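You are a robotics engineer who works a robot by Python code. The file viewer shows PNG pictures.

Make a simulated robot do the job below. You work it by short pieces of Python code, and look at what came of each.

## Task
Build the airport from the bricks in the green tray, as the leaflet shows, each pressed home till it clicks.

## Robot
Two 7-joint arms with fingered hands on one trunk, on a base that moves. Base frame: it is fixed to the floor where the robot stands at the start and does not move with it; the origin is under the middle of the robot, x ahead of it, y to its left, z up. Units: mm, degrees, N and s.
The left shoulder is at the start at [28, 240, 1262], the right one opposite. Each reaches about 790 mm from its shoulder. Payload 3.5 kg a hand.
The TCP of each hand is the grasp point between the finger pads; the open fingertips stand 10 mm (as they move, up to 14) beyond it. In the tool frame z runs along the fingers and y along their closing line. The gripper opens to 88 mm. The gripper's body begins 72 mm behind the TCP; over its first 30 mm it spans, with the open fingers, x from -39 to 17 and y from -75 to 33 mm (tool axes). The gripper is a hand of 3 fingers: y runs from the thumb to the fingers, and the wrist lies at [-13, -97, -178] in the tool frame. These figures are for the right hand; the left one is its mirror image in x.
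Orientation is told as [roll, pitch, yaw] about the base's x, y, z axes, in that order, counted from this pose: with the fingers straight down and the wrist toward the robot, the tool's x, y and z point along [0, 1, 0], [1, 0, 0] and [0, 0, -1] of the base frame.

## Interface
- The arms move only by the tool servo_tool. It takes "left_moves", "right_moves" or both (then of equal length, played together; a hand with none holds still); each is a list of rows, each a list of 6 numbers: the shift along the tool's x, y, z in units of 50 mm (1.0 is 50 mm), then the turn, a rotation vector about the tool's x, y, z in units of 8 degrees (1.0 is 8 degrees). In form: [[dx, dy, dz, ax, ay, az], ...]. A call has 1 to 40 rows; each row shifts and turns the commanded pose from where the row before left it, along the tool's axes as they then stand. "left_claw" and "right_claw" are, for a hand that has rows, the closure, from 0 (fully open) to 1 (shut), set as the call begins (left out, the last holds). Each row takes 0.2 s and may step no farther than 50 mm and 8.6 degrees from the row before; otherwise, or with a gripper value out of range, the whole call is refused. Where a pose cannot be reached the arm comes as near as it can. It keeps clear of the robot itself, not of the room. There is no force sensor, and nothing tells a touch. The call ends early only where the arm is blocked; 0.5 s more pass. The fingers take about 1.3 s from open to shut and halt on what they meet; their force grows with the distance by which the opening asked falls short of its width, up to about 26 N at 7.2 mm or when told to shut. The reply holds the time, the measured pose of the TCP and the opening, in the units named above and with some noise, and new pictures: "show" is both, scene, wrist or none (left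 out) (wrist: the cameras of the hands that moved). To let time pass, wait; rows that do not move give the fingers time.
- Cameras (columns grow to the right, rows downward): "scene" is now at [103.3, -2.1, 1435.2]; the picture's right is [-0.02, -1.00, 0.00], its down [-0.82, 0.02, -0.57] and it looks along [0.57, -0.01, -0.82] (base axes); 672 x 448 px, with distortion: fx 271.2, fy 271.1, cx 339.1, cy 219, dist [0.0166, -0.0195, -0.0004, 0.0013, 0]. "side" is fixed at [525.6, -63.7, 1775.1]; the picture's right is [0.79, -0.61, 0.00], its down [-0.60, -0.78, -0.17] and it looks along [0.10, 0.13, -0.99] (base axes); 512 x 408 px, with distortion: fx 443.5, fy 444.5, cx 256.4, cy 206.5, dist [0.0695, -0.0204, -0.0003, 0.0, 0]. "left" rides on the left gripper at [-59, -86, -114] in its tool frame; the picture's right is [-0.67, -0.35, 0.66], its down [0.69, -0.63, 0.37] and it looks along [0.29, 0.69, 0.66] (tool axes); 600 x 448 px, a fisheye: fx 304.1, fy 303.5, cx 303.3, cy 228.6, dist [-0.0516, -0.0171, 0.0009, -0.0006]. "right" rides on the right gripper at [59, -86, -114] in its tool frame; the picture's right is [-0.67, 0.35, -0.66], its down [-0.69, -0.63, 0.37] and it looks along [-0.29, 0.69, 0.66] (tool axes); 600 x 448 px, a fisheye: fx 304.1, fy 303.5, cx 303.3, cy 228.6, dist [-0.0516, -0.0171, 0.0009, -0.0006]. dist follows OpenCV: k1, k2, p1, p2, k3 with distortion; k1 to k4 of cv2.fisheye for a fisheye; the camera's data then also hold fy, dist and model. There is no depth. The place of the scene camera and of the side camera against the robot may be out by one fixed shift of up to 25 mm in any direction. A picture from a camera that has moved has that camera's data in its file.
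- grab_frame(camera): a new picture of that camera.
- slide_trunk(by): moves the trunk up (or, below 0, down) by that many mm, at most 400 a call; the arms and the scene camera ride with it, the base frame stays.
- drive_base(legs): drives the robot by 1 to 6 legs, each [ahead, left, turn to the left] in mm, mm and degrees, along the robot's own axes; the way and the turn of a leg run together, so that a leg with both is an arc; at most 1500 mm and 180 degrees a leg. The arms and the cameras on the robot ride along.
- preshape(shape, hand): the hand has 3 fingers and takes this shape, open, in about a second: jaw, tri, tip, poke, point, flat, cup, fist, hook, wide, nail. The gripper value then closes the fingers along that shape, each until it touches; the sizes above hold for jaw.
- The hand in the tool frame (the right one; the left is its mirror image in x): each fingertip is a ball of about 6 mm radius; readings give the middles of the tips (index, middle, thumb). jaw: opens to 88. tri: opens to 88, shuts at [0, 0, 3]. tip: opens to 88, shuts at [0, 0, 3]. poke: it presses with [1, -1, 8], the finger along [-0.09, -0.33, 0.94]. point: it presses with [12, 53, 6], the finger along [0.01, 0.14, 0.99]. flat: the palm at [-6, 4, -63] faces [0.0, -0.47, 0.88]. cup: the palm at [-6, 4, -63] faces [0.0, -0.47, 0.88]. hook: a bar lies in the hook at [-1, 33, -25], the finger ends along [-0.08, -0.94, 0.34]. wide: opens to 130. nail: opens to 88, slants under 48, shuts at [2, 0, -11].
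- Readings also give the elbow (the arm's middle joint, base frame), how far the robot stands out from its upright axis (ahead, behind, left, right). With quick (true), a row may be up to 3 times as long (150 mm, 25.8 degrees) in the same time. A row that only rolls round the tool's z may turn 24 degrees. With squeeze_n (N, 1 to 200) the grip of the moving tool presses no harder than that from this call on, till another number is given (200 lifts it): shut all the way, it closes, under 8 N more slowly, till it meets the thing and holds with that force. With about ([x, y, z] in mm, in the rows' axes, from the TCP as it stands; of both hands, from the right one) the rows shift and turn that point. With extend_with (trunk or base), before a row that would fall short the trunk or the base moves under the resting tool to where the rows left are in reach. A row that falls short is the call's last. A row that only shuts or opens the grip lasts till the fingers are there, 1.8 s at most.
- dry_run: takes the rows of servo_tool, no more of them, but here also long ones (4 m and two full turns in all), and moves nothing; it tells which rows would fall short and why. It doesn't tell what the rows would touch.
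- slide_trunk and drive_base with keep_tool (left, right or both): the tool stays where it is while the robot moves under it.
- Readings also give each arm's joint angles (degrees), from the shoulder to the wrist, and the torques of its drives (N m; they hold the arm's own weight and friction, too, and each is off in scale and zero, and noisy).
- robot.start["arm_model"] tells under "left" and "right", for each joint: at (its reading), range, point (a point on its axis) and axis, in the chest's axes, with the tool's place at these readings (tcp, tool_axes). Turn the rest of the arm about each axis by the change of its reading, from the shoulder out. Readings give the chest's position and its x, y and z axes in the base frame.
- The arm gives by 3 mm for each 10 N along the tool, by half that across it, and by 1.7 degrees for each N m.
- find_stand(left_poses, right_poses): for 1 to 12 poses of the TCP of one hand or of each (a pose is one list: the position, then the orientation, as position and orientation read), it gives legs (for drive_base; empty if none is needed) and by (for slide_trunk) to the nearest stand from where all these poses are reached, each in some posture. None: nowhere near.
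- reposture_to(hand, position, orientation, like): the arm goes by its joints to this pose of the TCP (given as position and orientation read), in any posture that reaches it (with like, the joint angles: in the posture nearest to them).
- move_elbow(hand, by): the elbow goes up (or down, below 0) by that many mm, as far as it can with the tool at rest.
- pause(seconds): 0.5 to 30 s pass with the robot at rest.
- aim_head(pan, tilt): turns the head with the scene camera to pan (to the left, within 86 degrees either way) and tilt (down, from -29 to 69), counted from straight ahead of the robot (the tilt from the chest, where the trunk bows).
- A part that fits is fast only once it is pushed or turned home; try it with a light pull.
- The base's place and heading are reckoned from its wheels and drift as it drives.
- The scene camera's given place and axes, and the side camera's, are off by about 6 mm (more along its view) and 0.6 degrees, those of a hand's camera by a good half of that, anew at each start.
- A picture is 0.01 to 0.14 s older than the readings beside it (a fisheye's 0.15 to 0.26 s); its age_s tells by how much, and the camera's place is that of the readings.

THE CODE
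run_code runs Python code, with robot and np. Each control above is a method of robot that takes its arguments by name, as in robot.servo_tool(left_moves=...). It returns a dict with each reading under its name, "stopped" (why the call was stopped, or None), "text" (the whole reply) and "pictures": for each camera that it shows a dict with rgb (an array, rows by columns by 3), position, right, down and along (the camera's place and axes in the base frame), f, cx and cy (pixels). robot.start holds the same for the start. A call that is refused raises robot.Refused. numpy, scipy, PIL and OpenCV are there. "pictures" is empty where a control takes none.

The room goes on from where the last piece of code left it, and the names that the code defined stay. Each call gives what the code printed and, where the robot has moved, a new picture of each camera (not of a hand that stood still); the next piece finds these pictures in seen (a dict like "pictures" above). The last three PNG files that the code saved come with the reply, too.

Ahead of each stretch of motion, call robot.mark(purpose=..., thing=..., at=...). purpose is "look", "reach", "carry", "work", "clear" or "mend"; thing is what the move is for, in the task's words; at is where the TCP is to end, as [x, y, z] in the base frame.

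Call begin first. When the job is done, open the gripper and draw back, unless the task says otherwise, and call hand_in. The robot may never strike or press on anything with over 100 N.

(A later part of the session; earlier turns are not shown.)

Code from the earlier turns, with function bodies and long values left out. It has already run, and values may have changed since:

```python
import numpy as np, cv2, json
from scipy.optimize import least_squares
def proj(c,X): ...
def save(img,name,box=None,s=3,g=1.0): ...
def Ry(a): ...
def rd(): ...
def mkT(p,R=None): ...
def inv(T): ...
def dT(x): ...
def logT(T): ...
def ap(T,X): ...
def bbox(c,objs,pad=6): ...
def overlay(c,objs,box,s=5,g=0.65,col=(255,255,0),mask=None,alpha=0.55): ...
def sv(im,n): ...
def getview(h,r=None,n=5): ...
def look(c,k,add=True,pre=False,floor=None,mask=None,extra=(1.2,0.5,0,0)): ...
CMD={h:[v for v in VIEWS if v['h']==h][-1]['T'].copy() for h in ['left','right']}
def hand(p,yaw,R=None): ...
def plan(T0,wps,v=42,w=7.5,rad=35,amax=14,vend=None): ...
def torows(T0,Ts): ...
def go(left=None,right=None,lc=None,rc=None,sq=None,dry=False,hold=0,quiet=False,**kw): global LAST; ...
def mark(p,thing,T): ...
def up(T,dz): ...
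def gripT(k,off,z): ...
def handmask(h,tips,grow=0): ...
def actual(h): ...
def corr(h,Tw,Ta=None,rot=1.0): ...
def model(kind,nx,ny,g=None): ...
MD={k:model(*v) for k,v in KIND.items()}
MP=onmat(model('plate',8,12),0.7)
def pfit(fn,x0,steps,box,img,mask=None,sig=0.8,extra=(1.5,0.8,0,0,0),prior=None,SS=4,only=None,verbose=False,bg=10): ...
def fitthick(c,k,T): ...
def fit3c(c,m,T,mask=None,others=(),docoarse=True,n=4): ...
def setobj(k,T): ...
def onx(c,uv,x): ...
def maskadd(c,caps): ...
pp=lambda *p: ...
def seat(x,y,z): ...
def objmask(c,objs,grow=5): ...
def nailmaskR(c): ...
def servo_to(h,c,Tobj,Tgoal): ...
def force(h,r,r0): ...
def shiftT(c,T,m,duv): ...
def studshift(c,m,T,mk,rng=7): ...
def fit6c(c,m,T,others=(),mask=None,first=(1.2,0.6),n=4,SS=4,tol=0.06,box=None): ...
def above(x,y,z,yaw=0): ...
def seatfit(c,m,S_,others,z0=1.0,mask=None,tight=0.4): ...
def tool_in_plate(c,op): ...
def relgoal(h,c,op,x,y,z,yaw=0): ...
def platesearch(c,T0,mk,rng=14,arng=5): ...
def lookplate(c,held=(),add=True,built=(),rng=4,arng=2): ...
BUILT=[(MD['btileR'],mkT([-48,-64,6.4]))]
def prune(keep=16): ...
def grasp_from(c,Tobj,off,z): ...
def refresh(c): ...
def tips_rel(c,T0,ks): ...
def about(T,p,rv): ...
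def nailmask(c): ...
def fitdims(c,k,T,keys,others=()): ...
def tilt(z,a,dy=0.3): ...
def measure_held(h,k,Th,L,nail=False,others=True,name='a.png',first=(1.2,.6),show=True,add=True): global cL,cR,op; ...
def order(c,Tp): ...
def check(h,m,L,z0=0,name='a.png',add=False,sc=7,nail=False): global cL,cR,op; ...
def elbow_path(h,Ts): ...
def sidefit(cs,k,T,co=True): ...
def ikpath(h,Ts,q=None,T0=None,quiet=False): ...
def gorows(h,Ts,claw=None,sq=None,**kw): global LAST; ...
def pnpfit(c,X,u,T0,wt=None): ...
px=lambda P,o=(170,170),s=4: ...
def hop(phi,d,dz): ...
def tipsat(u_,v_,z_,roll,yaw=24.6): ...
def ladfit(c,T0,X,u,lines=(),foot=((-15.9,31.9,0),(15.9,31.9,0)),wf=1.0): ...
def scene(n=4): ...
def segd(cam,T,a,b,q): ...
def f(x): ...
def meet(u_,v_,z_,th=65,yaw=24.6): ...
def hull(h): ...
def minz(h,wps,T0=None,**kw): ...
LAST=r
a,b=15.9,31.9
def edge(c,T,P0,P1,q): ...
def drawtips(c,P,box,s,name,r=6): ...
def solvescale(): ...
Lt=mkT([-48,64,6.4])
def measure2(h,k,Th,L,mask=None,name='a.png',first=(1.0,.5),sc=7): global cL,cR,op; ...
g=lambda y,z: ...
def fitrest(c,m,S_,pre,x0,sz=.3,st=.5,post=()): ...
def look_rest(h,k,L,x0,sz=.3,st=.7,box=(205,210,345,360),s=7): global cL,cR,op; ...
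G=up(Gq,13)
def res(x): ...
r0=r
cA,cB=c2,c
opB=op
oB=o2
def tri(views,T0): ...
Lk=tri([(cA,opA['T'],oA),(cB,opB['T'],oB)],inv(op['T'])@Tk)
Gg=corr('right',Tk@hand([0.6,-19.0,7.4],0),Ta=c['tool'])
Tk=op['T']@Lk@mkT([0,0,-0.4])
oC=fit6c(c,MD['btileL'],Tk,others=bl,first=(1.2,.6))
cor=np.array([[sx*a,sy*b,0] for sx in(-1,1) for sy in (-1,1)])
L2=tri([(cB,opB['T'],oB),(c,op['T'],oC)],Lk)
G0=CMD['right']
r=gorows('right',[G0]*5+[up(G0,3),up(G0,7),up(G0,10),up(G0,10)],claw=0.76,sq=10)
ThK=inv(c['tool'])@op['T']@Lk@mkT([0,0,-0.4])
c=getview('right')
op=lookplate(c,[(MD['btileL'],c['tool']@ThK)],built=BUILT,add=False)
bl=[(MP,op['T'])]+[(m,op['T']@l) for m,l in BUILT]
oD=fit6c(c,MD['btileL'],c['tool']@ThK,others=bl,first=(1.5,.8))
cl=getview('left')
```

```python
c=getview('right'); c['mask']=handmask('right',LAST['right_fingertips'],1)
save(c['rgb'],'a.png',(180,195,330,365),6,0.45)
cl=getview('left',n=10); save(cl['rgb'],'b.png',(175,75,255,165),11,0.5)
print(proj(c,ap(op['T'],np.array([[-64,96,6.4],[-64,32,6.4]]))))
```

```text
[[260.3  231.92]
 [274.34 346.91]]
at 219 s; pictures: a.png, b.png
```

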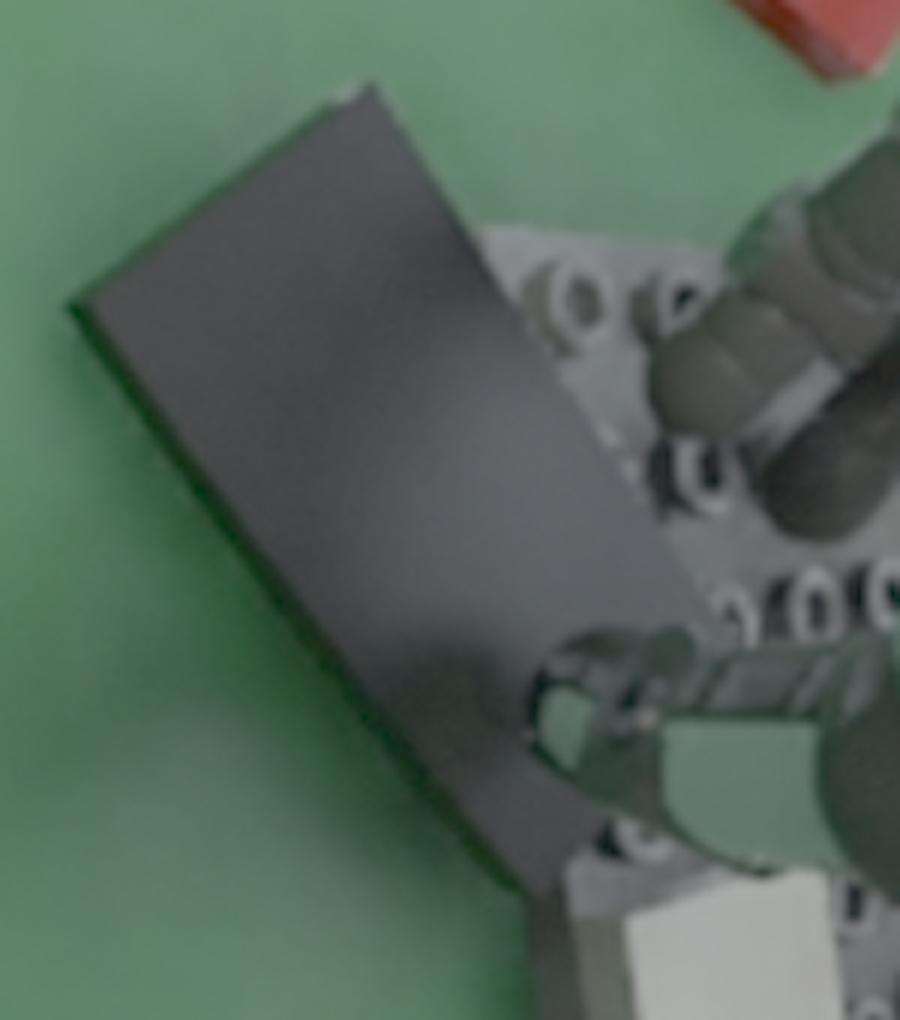

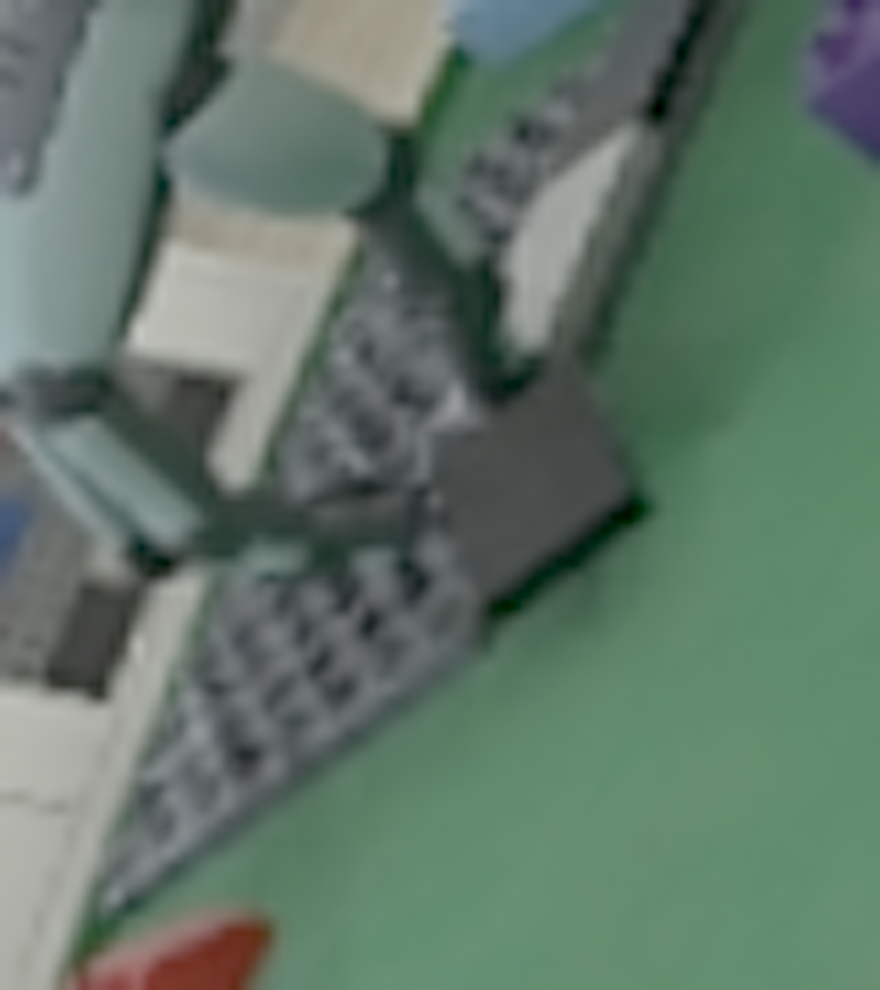

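```python
MT=model('tile',2,4,dict(G,gap=0.55)) if isinstance(G,dict) else None
print(type(G))
GEO=dict(MP['g']); MT=model('tile',2,4,dict(GEO,gap=0.55))
a2,b2=15.45,31.45
op=lookplate(c,[(MD['btileL'],op['T']@Lt@dT(np.array([-25,10,0,0,-15,28.])))],built=BUILT,add=False); S_=op['T']@Lt; bl=[(MP,op['T'])]+[(m,op['T']@l) for m,l in BUILT]
uR=px([(372,88),(88,300),(66,310),(545,893),(522,895)],(180,195),6); XR=np.array([[a2,b2,6.4],[-a2,b2,6.4],[-a,b,0.3],[-a2,-b2,6.4],[-a,-b,0.3]]); wR_=np.array([1,1,1,.5,.4])[:,None]
uL=px([(632,487),(657,509),(482,600),(565,368)],(175,75),11); XL=np.array([[-a2,b2,6.4],[-a,b,0.3],[a2,b2,6.4],[-a2,-b2,6.4]]); wL_=np.array([1,1,.8,.5])[:,None]
refu=px([(103,903),(637,124)],(175,75),11); refp=proj(cl,ap(op['T'],np.array([[63.6,95.6,6.4],[-63.5,-31.5,12.8]]))); print(refu-refp); off=(refu-refp).mean(0)
def res(x):
    T=S_@dT(x)
    return np.r_[((proj(c,ap(T,XR))-uR)*wR_).ravel()/0.4,edge(c,T,[a2,-32,6.4],[a2,32,6.4],px([(700,597)],(180,195),6)[0])/0.5,((proj(cl,ap(T,XL))+off-uL)*wL_).ravel()/0.6]
s=least_squares(res,[-25,10,0,0,-15,28.]); print(s.x,s.fun.round(1),np.sqrt(np.diag(np.linalg.inv(s.jac.T@s.jac))))
print(ap(Lt@dT(s.x),cor))
oE=fit6c(c,MT,S_@dT(s.x),others=bl,first=(0.6,)); print(logT(inv(S_)@oE['T']),oE['sd'],oE['rms']); print(ap(inv(op['T'])@oE['T'],cor))
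sv(overlay(c,bl+[(MT,S_@dT(s.x))],(180,195,330,365),6,alpha=.2,g=0.5),'a.png')
```

```text
<class 'numpy.ndarray'>
 plate search [ 4.  -2.  -0.5] [874.49 -13.99 768.07  -0.13  -0.02  20.99] rms 4.56
[[0.72 0.01]
 [0.67 1.19]]
[-28.26   6.39  -0.42  -0.52 -14.68  35.44] [-0.4  0.5  2.7  0.5 -2.2 -0.6  0.   0.9 -2.7 -0.2 -2.   1.1 -0.3  1.1  0.1  0.1  1.1  0.3 -1.8] [0.36 0.17 0.39 0.62 0.89 0.38]
[[ -70.48   35.24    4.95]
 [-106.98   87.28   -0.45]
 [ -45.54   53.5    12.42]
 [ -82.04  105.55    7.01]]
[-28.89   6.58   0.08   0.6  -17.98  35.26] [0.03 0.02 0.14 0.29 0.19 0.07] 1.5340644210565997
[[ -70.98   35.49    4.49]
 [-107.3    87.68   -0.82]
 [ -46.48   53.49   13.79]
 [ -82.79  105.68    8.48]]
at 219 s; pictures: a.png
```

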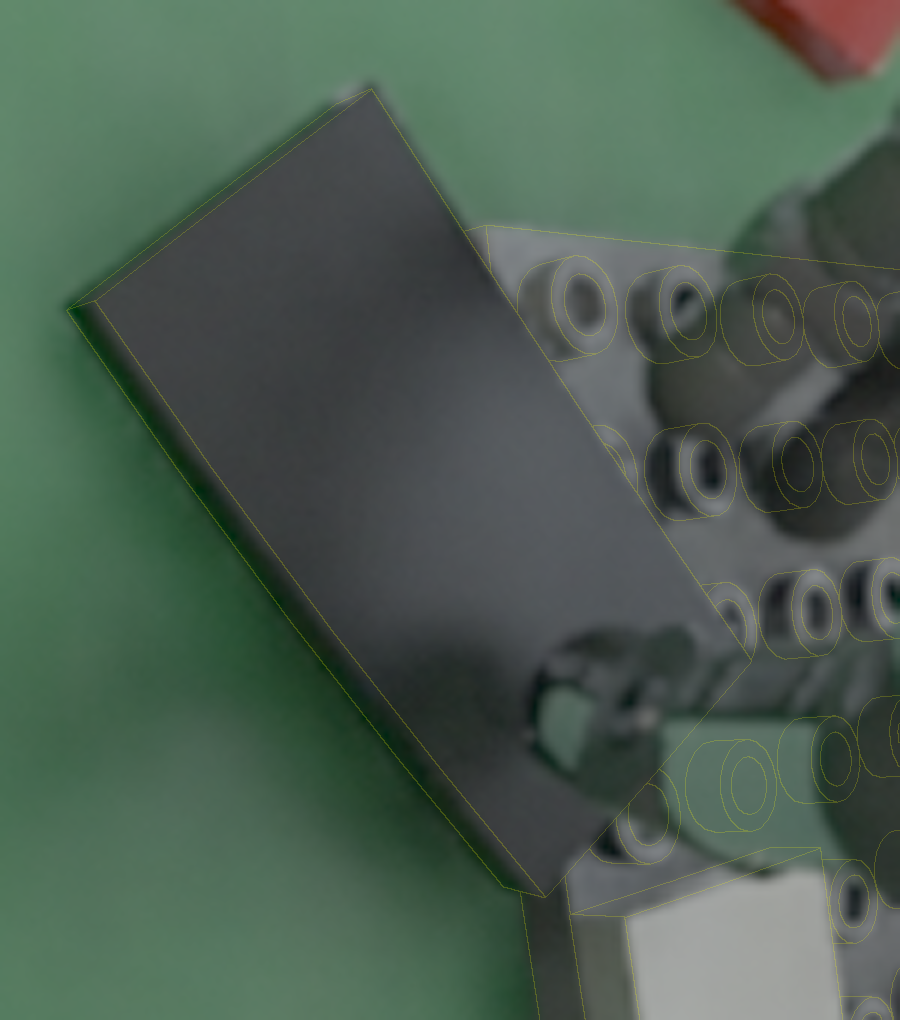

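```python
Tk=oE['T'].copy(); dd=c['position']-Tk[:3,3]; dd/=np.linalg.norm(dd); Tk[:3,3]+=0.6*dd
Lk=inv(op['T'])@Tk
tipsO=np.array([[5,25,3.4],[-9,25,3.6],[0.2,-26.2,2.6]]); tipsC=np.array([[5,18,3.0],[-9,18.5,3.4],[0.5,-20.8,2.0]])
for pit in (0,2,4):
  for z in (6,7):
    H=hand([3.0,-19.5,z],0,Ry(pit)); print(pit,z,'open plate',ap(Lk@H,tipsO).round(1).tolist(),'tile z',ap(H,tipsO)[:,[0,2]].round(1).tolist(),'closed',ap(H,tipsC)[:,2].round(1))
```

```text
0 6 open plate [[-48.2, 74.3, 18.8], [-40.2, 62.8, 19.8], [-85.2, 41.3, 5.0]] tile z [[28.0, 2.6], [28.0, 2.4], [-23.2, 3.4]] closed [3.  2.6 4. ]
0 7 open plate [[-48.5, 74.2, 19.7], [-40.5, 62.7, 20.7], [-85.5, 41.2, 5.9]] tile z [[28.0, 3.6], [28.0, 3.4], [-23.2, 4.4]] closed [4.  3.6 5. ]
2 6 open plate [[-48.1, 74.3, 17.9], [-40.1, 62.9, 18.9], [-85.5, 41.1, 5.8]] tile z [[27.9, 1.7], [27.9, 1.5], [-23.3, 4.3]] closed [2.4 2.  4.7]
2 7 open plate [[-48.4, 74.2, 18.9], [-40.3, 62.8, 19.8], [-85.8, 41.0, 6.8]] tile z [[27.9, 2.7], [27.9, 2.5], [-23.3, 5.3]] closed [3.4 3.  5.7]
4 6 open plate [[-47.9, 74.3, 17.0], [-39.9, 62.8, 18.0], [-85.8, 41.0, 6.7]] tile z [[27.7, 0.9], [27.7, 0.7], [-23.3, 5.2]] closed [1.8 1.3 5.5]
4 7 open plate [[-48.2, 74.2, 18.0], [-40.2, 62.7, 19.0], [-86.1, 40.9, 7.6]] tile z [[27.7, 1.9], [27.7, 1.7], [-23.3, 6.2]] closed [2.8 2.3 6.5]
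at 219 s; pictures: none, as the robot has not moved
```

```python
HG=hand([2.6,-19.5,6.2],0,Ry(-2))
Gg=corr('right',Tk@HG,Ta=c['tool']); Gh=Gg@mkT([0,0,-11])
mid=mkT(0.5*(CMD['right'][:3,3]+Gh[:3,3])+[0,0,7],Gh[:3,:3])
mark('mend','black tile',Gh)
r=go(right=[mid,Gh],rc=0.54,sq=200,hold=1,amax=7,rad=8); r0=r
c=getview('right'); c['mask']=handmask('right',LAST['right_fingertips'],1)
op=lookplate(c,[(MD['btileL'],Tk)],built=BUILT,add=False); S_=op['T']@Lt; bl=[(MP,op['T'])]+[(m,op['T']@l) for m,l in BUILT]
oF=fit6c(c,MT,op['T']@Lk,others=bl,first=(1.2,0.6)); print(logT(inv(S_)@oF['T']),oF['sd'],oF['rms']); print(ap(inv(op['T'])@oF['T'],cor))
print('tips tile',ap(inv(op['T']@Lk)@c['tool'],LAST['right_fingertips']),'plate',ap(inv(op['T'])@c['tool'],LAST['right_fingertips']))
sv(overlay(c,bl+[(MT,op['T']@Lk)],bbox(c,[(MT,Tk)],25),6,alpha=.2,g=0.5),'a.png')
```

```text
right n 9 t 221.1 stop None pos [791.3, 11.0, 793.9] err [-0.97 -2.14  3.07] [-0.21  0.07  0.04] w 40.0 tips [[5.5, 25.8, 2.8], [-9.0, 25.7, 2.8], [0.8, -27.6, 2.1]] elb [725.9, -398.9, 979.0] q [53.8, 25.3, -69.9, 92.1, 17.6, -60.5, 77.8] tq [11.5, 0.93, 1.8, 3.36, -0.19, -0.11, -0.05] chest z 1164.6
 plate search [-2.  -1.5  0. ] [875.02 -15.33 764.89  -0.14   0.01  21.04] rms 5.24
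[-26.05   7.18  -2.14   0.35 -18.81  34.61] [0.06 0.03 0.28 0.2  0.29 0.08] 1.9186471873293365
[[ -68.52   36.03    2.27]
 [-104.15   88.64   -3.45]
 [ -43.94   53.73   11.96]
 [ -79.58  106.34    6.24]]
tips tile [[ 30.95 -13.99  18.86]
 [ 30.83 -28.49  18.94]
 [-22.45 -18.62  17.92]] plate [[-50.89  74.7   35.1 ]
 [-42.75  62.76  36.35]
 [-89.14  40.78  18.97]]
at 221 s; pictures: scene, right, side, a.png
```

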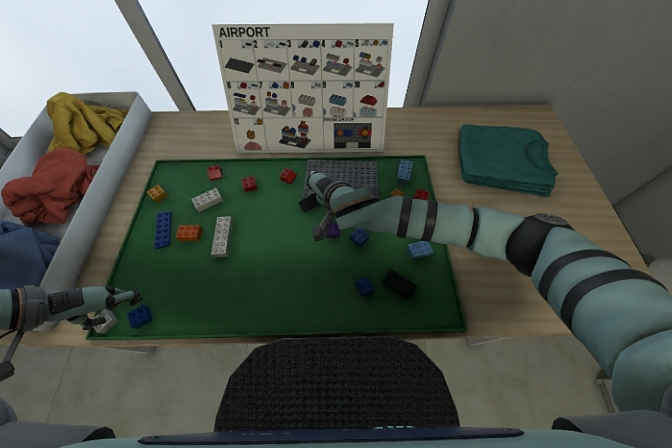

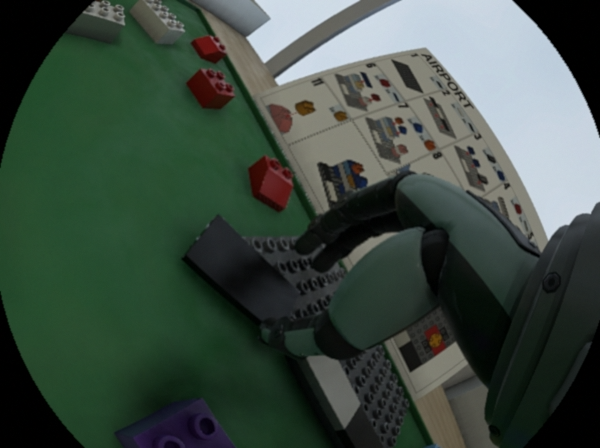

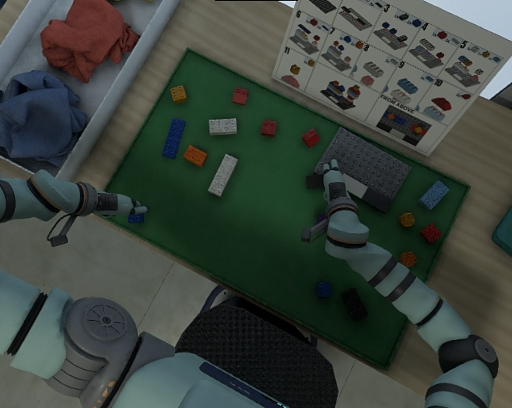

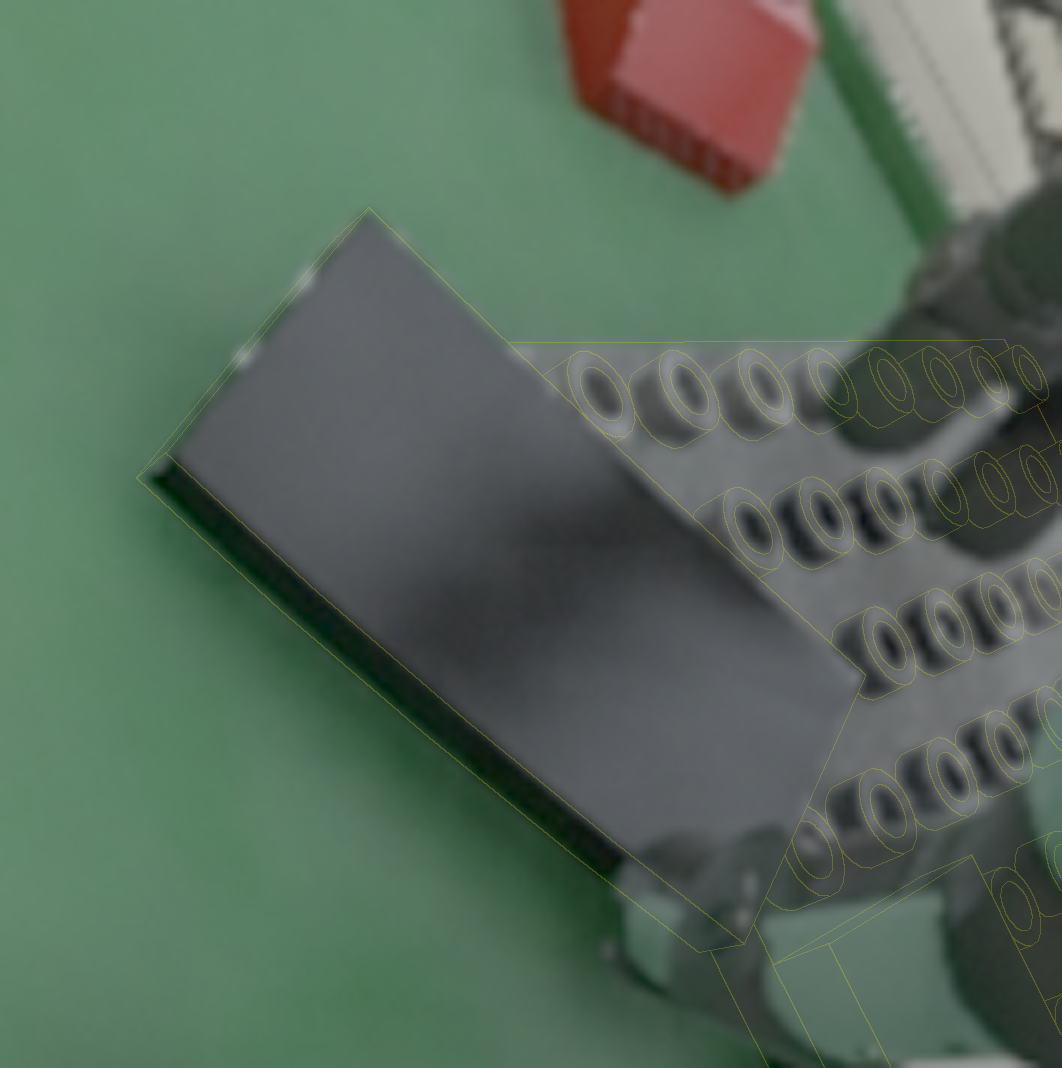

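```python
Tk=op['T']@Lk
HG=hand([3.5,-19.5,6.0],0,Ry(-2))
Gg=corr('right',Tk@HG,Ta=c['tool'])
mark('mend','black tile',Gg)
r=go(right=[Gg],hold=1,amax=6); print(force('right',r,r0))
c=getview('right'); c['mask']=handmask('right',LAST['right_fingertips'],1)
op=lookplate(c,[(MD['btileL'],Tk)],built=BUILT,add=False); S_=op['T']@Lt; bl=[(MP,op['T'])]+[(m,op['T']@l) for m,l in BUILT]
print('tips tile',ap(inv(op['T']@Lk)@c['tool'],LAST['right_fingertips']),'plate',ap(inv(op['T'])@c['tool'],LAST['right_fingertips']))
sv(overlay(c,bl+[(MT,op['T']@Lk)],bbox(c,[(MT,Tk)],25),6,alpha=.2,g=0.5),'a.png')
cl=getview('left',n=10); save(cl['rgb'],'b.png',(175,75,255,165),11,0.5)
```

```text
right n 4 t 222.2 stop None pos [790.9, 14.1, 783.5] err [-4.05 -0.66  7.31] [-0.2   0.27  0.01] w 40.8 tips [[5.5, 25.8, 2.8], [-9.0, 25.7, 2.8], [-2.1, -26.9, 2.3]] elb [727.0, -389.9, 979.2] q [53.4, 24.4, -70.1, 89.5, 16.5, -58.1, 77.5] tq [8.03, 1.93, -0.02, -0.08, 0.25, -0.39, -0.13] chest z 1165.1
[-6.5  -2.88 11.5 ]
 plate search [-0.5   1.   -0.25] [874.47 -13.03 765.43  -0.14   0.04  21.06] rms 5.45
tips tile [[ 27.83 -13.37   8.24]
 [ 27.69 -27.87   8.22]
 [-24.88 -20.8    7.14]] plate [[-50.6   74.53  24.02]
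 [-42.46  62.59  25.16]
 [-86.69  38.72   8.17]]
at 222 s; pictures: scene, right, side, a.png, b.png
```

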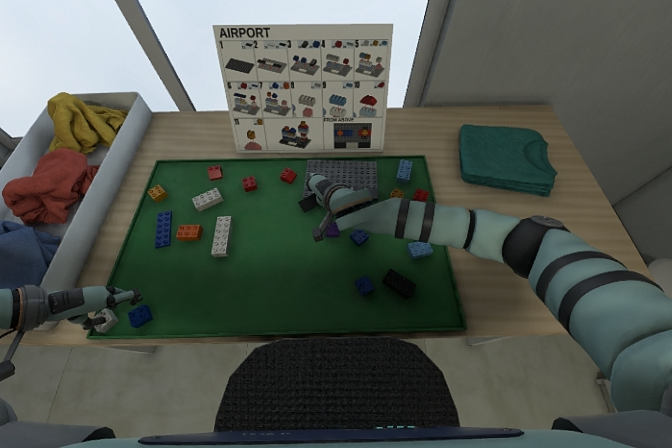

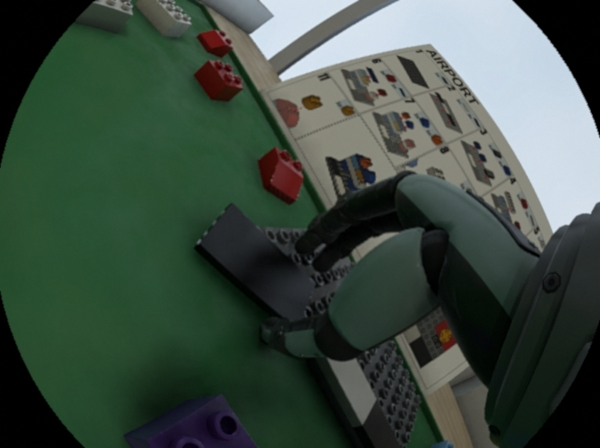

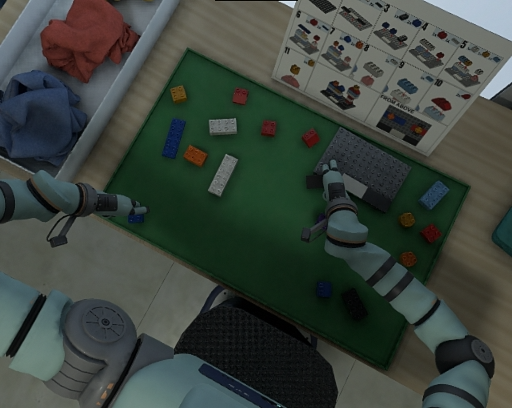

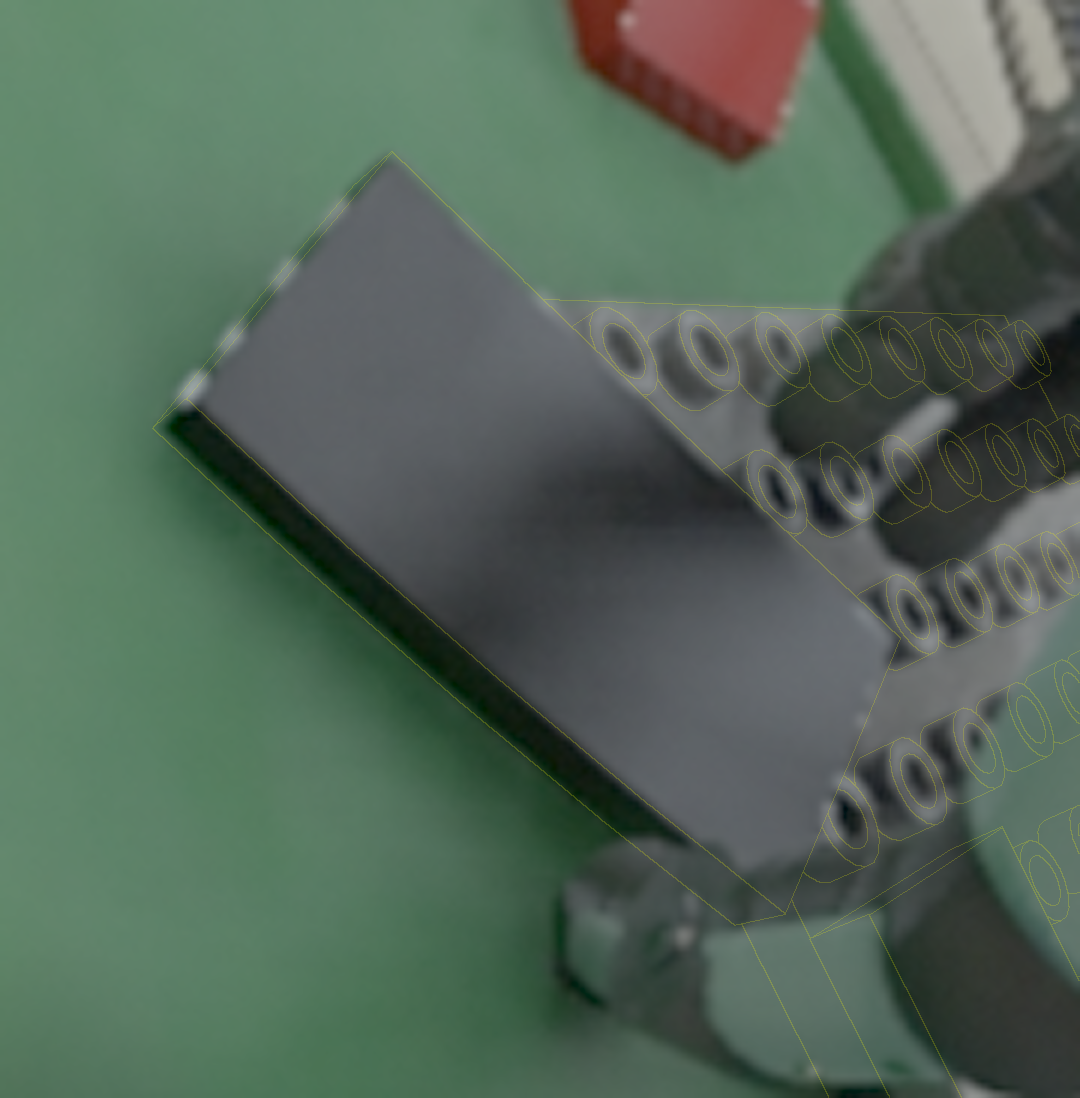

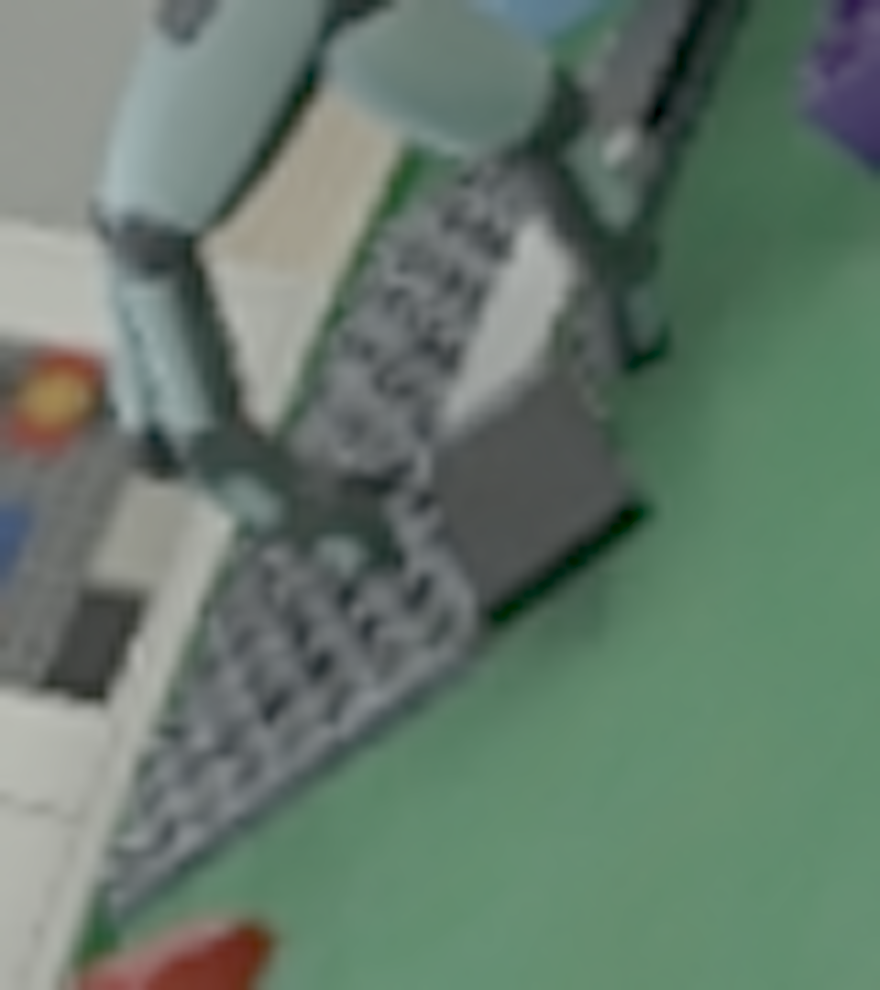

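```python
TC=Gg@inv(HG); Hn=lambda x,z:TC@hand([x,-19.5,z],0,Ry(-2))
mark('mend','black tile',Hn(7.5,7.3))
r=gorows('right',[Hn(3.0,9.0),Hn(5.5,8.2),Hn(7.5,7.3),Hn(7.5,7.3)]); print(force('right',r,r0))
c=getview('right'); c['mask']=handmask('right',LAST['right_fingertips'],1)
op=lookplate(c,[(MD['btileL'],Tk)],built=BUILT,add=False); S_=op['T']@Lt; bl=[(MP,op['T'])]+[(m,op['T']@l) for m,l in BUILT]
print('tips tile',ap(inv(op['T']@Lk)@c['tool'],LAST['right_fingertips']),'plate',ap(inv(op['T'])@c['tool'],LAST['right_fingertips']))
sv(overlay(c,bl+[(MT,op['T']@Lk)],bbox(c,[(MT,Tk)],25),6,alpha=.2,g=0.5),'a.png')
cl=getview('left',n=10); save(cl['rgb'],'b.png',(175,75,255,165),11,0.5)
```

```text
right t 223.0 stop None pos [794.2, 17.6, 785.6] err [-2.52 -0.12  7.  ] w 40.8 tips [[5.5, 25.8, 2.8], [-9.0, 25.7, 2.8], [-0.5, -27.3, 1.9]] tq [8.95, 1.28, 0.55, 0.99, 0.12, -0.24, -0.12]
[-4.88 -2.63  8.35]
 plate search [ 1.5 -0.5  0. ] [874.6  -13.11 766.45  -0.1   -0.1   21.02] rms 5.07
tips tile [[ 32.23 -14.01   6.75]
 [ 32.08 -28.51   6.75]
 [-20.89 -19.81   6.26]] plate [[-46.42  76.65  23.94]
 [-38.29  64.7   25.1 ]
 [-83.93  41.88   8.41]]
at 225 s; pictures: scene, right, side, a.png, b.png
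```

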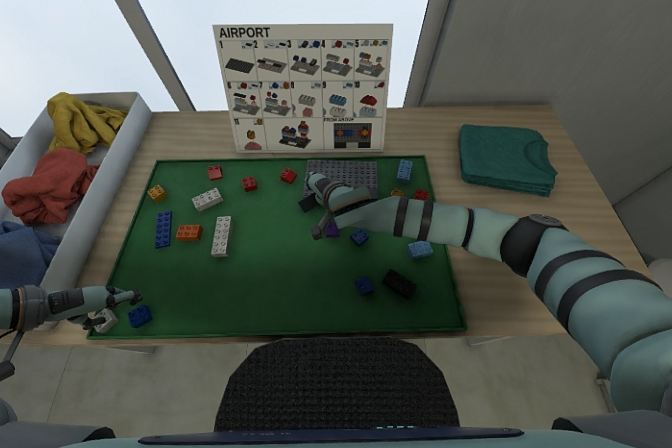

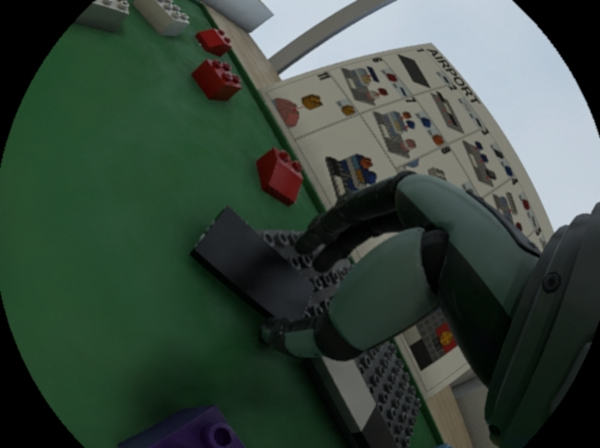

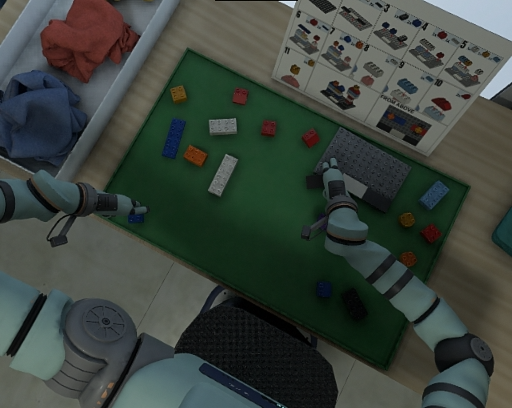

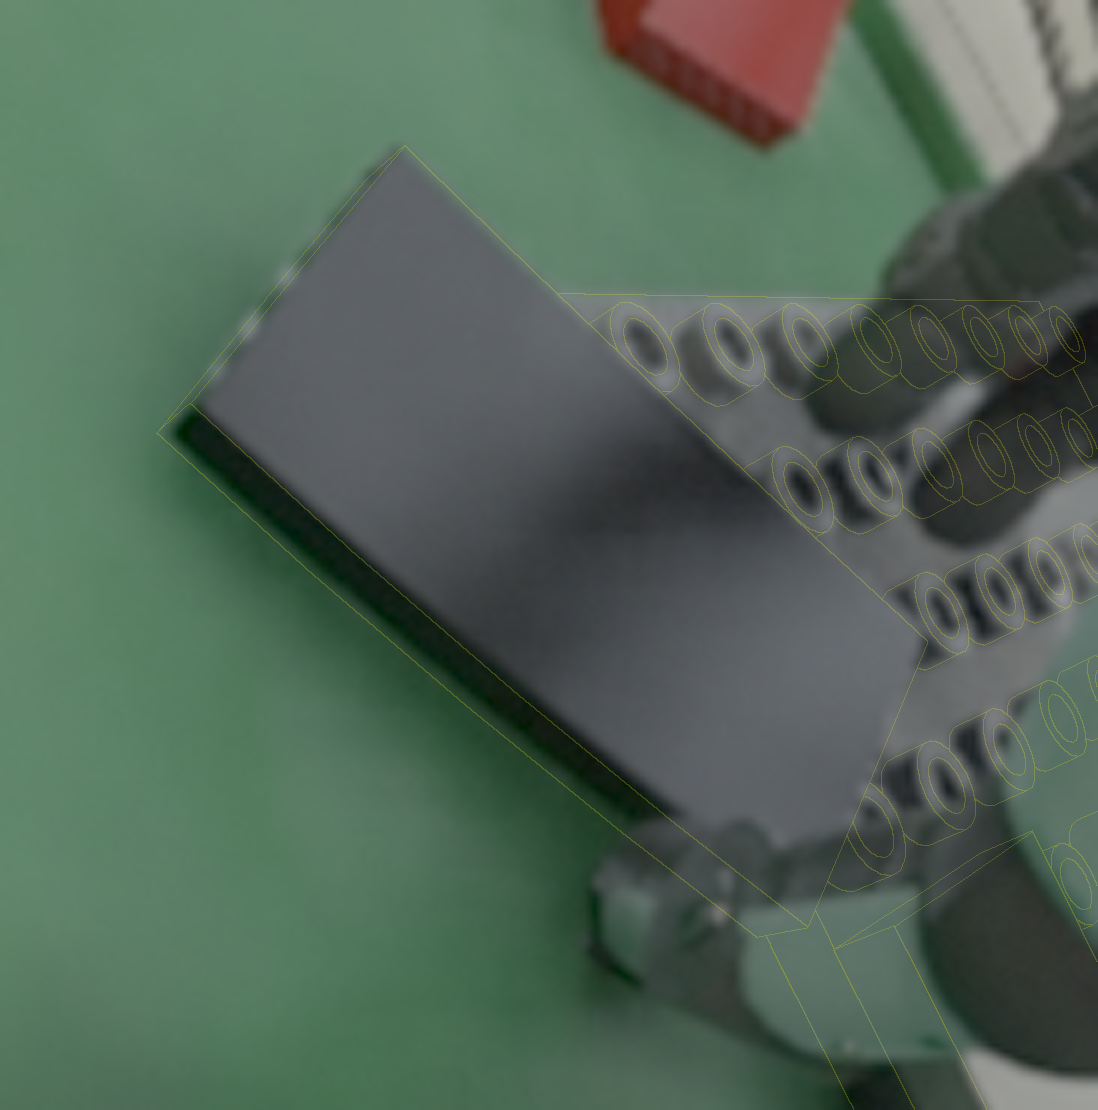

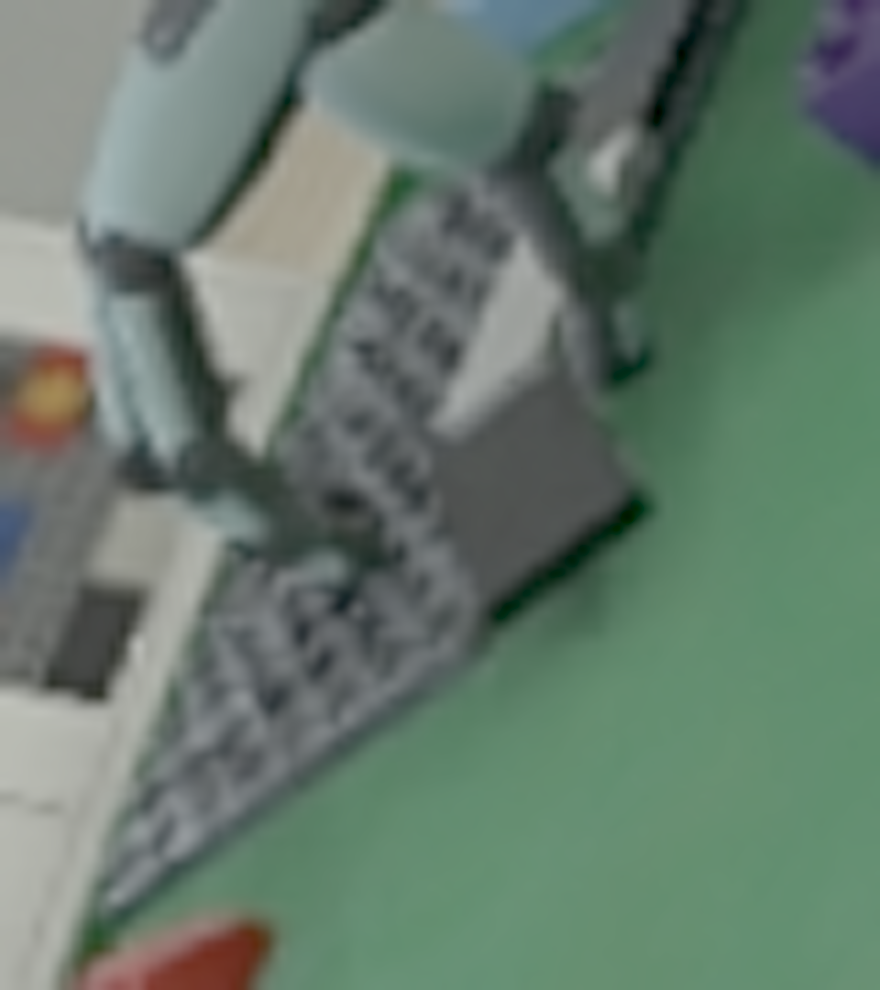

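```python
r=gorows('right',[Hn(7.5,7.3),Hn(7.5,6.7),Hn(7.5,6.1),Hn(7.5,5.9),Hn(7.5,5.9),Hn(7.5,5.9)],claw=0.75,sq=12); print(force('right',r,r0))
c=getview('right'); c['mask']=handmask('right',LAST['right_fingertips'],1)
op=lookplate(c,[(MD['btileL'],Tk)],built=BUILT,add=False); S_=op['T']@Lt; bl=[(MP,op['T'])]+[(m,op['T']@l) for m,l in BUILT]
print('tips tile',ap(inv(op['T']@Lk)@c['tool'],LAST['right_fingertips']),'plate',ap(inv(op['T'])@c['tool'],LAST['right_fingertips']))
sv(overlay(c,bl+[(MT,op['T']@Lk@mkT([6.5,0,0]))],bbox(c,[(MT,Tk)],25),6,alpha=.2,g=0.5),'a.png')
cl=getview('left',n=10); save(cl['rgb'],'b.png',(175,75,255,165),11,0.5)
```

```text
right t 227.1 stop None pos [796.1, 16.1, 782.5] err [-0.94 -1.9   5.23] w 18.2 tips [[5.7, 13.3, 2.7], [-9.6, 13.8, 3.3], [0.5, -11.9, 0.2]] tq [7.44, 0.77, -0.48, 1.73, 1.02, -0.09, -0.08]
[ 0.95 -0.8   8.01]
 plate search [ 0.5  -1.    0.25] [875.36 -13.75 765.88  -0.21   0.02  20.83] rms 5.57
tips tile [[ 19.67 -14.78   5.56]
 [ 20.14 -30.08   4.94]
 [ -5.63 -19.91   7.04]] plate [[-55.33  69.03  19.19]
 [-46.07  56.85  20.01]
 [-72.33  50.36  13.63]]
at 227 s; pictures: scene, right, side, a.png, b.png
```

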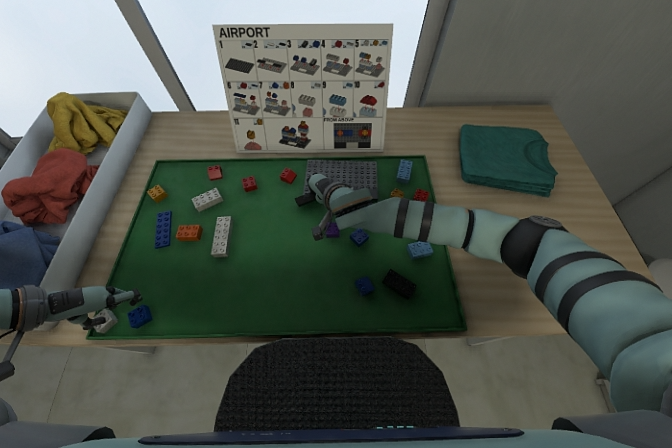

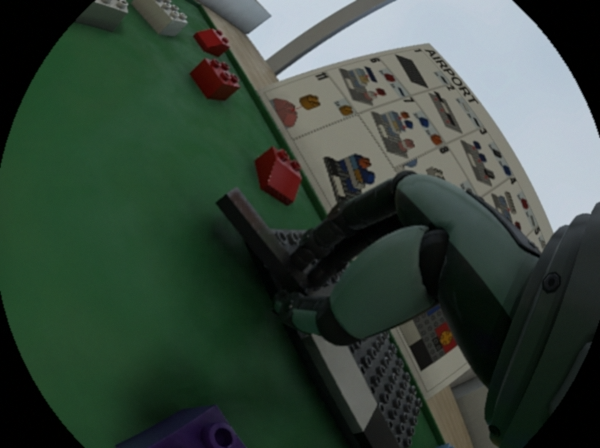

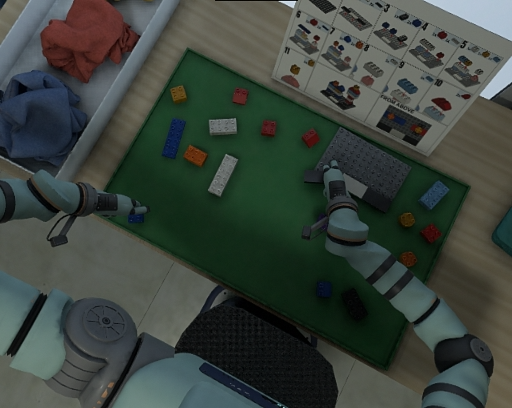

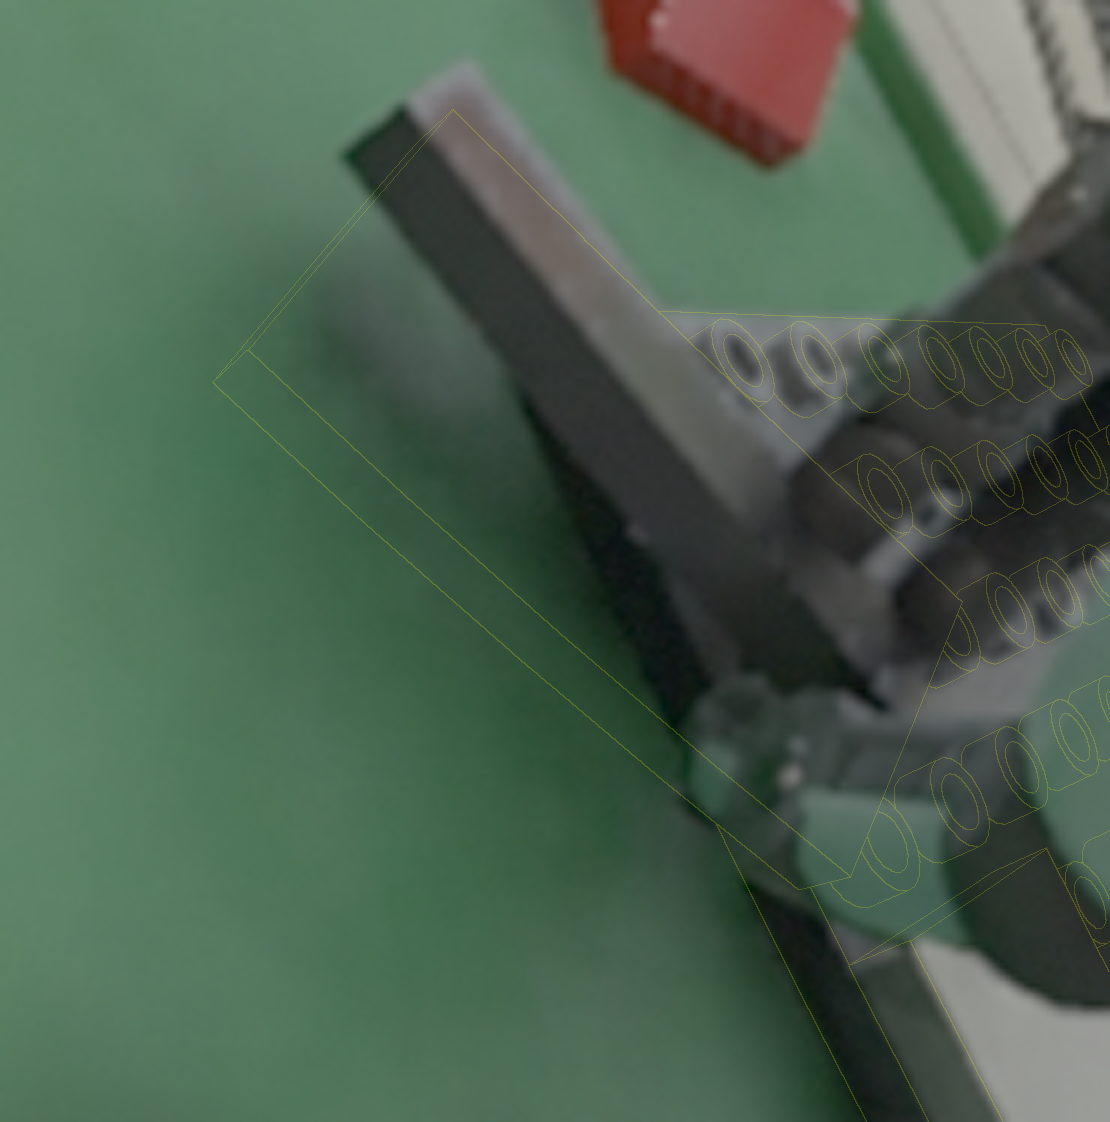

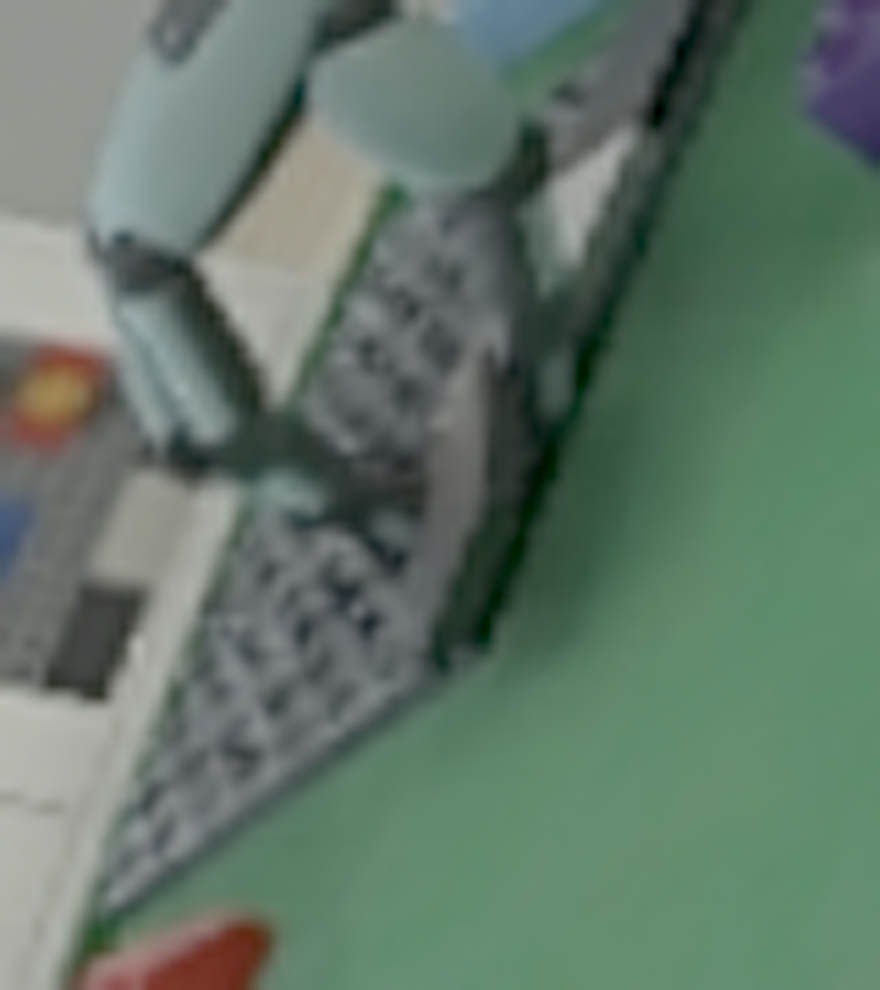

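```python
bx=bbox(c,[(MT,Tk)],25); print(bx)
c=getview('right'); c['mask']=handmask('right',LAST['right_fingertips'],1)
uR=px([(407,103),(342,155),(468,62),(888,708)],bx[:2],6); XR=np.array([[-a2,b2,6.4],[-a,b,0.3],[a2,b2,6.4],[-a2,-b2,6.4]])
uL=px([(490,358),(437,655)],(175,75),11); XL=np.array([[-a2,-b2,6.4],[-a2,b2,6.4]])
def res(x):
    T=S_@dT(x)
    return np.r_[(proj(c,ap(T,XR))-uR).ravel()/0.5,edge(c,T,[a2,-32,6.4],[a2,32,6.4],px([(785,465)],bx[:2],6)[0])/0.7,((proj(cl,ap(T,XL))+off-uL)).ravel()/1.5]
s=least_squares(res,[-15,15,6,0,15,35.]); print(s.x,s.fun.round(1),np.sqrt(np.diag(np.linalg.inv(s.jac.T@s.jac))))
print(ap(Lt@dT(s.x),cor)); Tk2=S_@dT(s.x)
print('tips',ap(inv(Tk2)@c['tool'],LAST['right_fingertips']))
sv(overlay(c,bl+[(MT,Tk2)],bx,6,alpha=.2,g=0.5),'a.png')
sv(overlay(cl,bl+[(MT,Tk2)],(195,95,245,150),18,alpha=.25,g=0.5),'b.png')
```

```text
[159, 177, 344, 364]
[-15.24  20.31   1.84  -3.8   16.47  28.26] [-0.4  1.  -0.1 -1.5  0.6  0.6  0.2 -0.2  0.3 -1.   4.1  2.5 -3.7] [0.56 0.26 0.35 0.35 0.53 0.58]
[[-61.44  48.98  12.62]
 [-91.8  105.1   13.01]
 [-34.68  63.53   3.47]
 [-65.04 119.64   3.86]]
tips [[ -3.48 -17.14  10.5 ]
 [ -1.5  -32.25  12.05]
 [-24.72 -25.5   -1.64]]
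at 227 s; pictures: a.png, b.png
```

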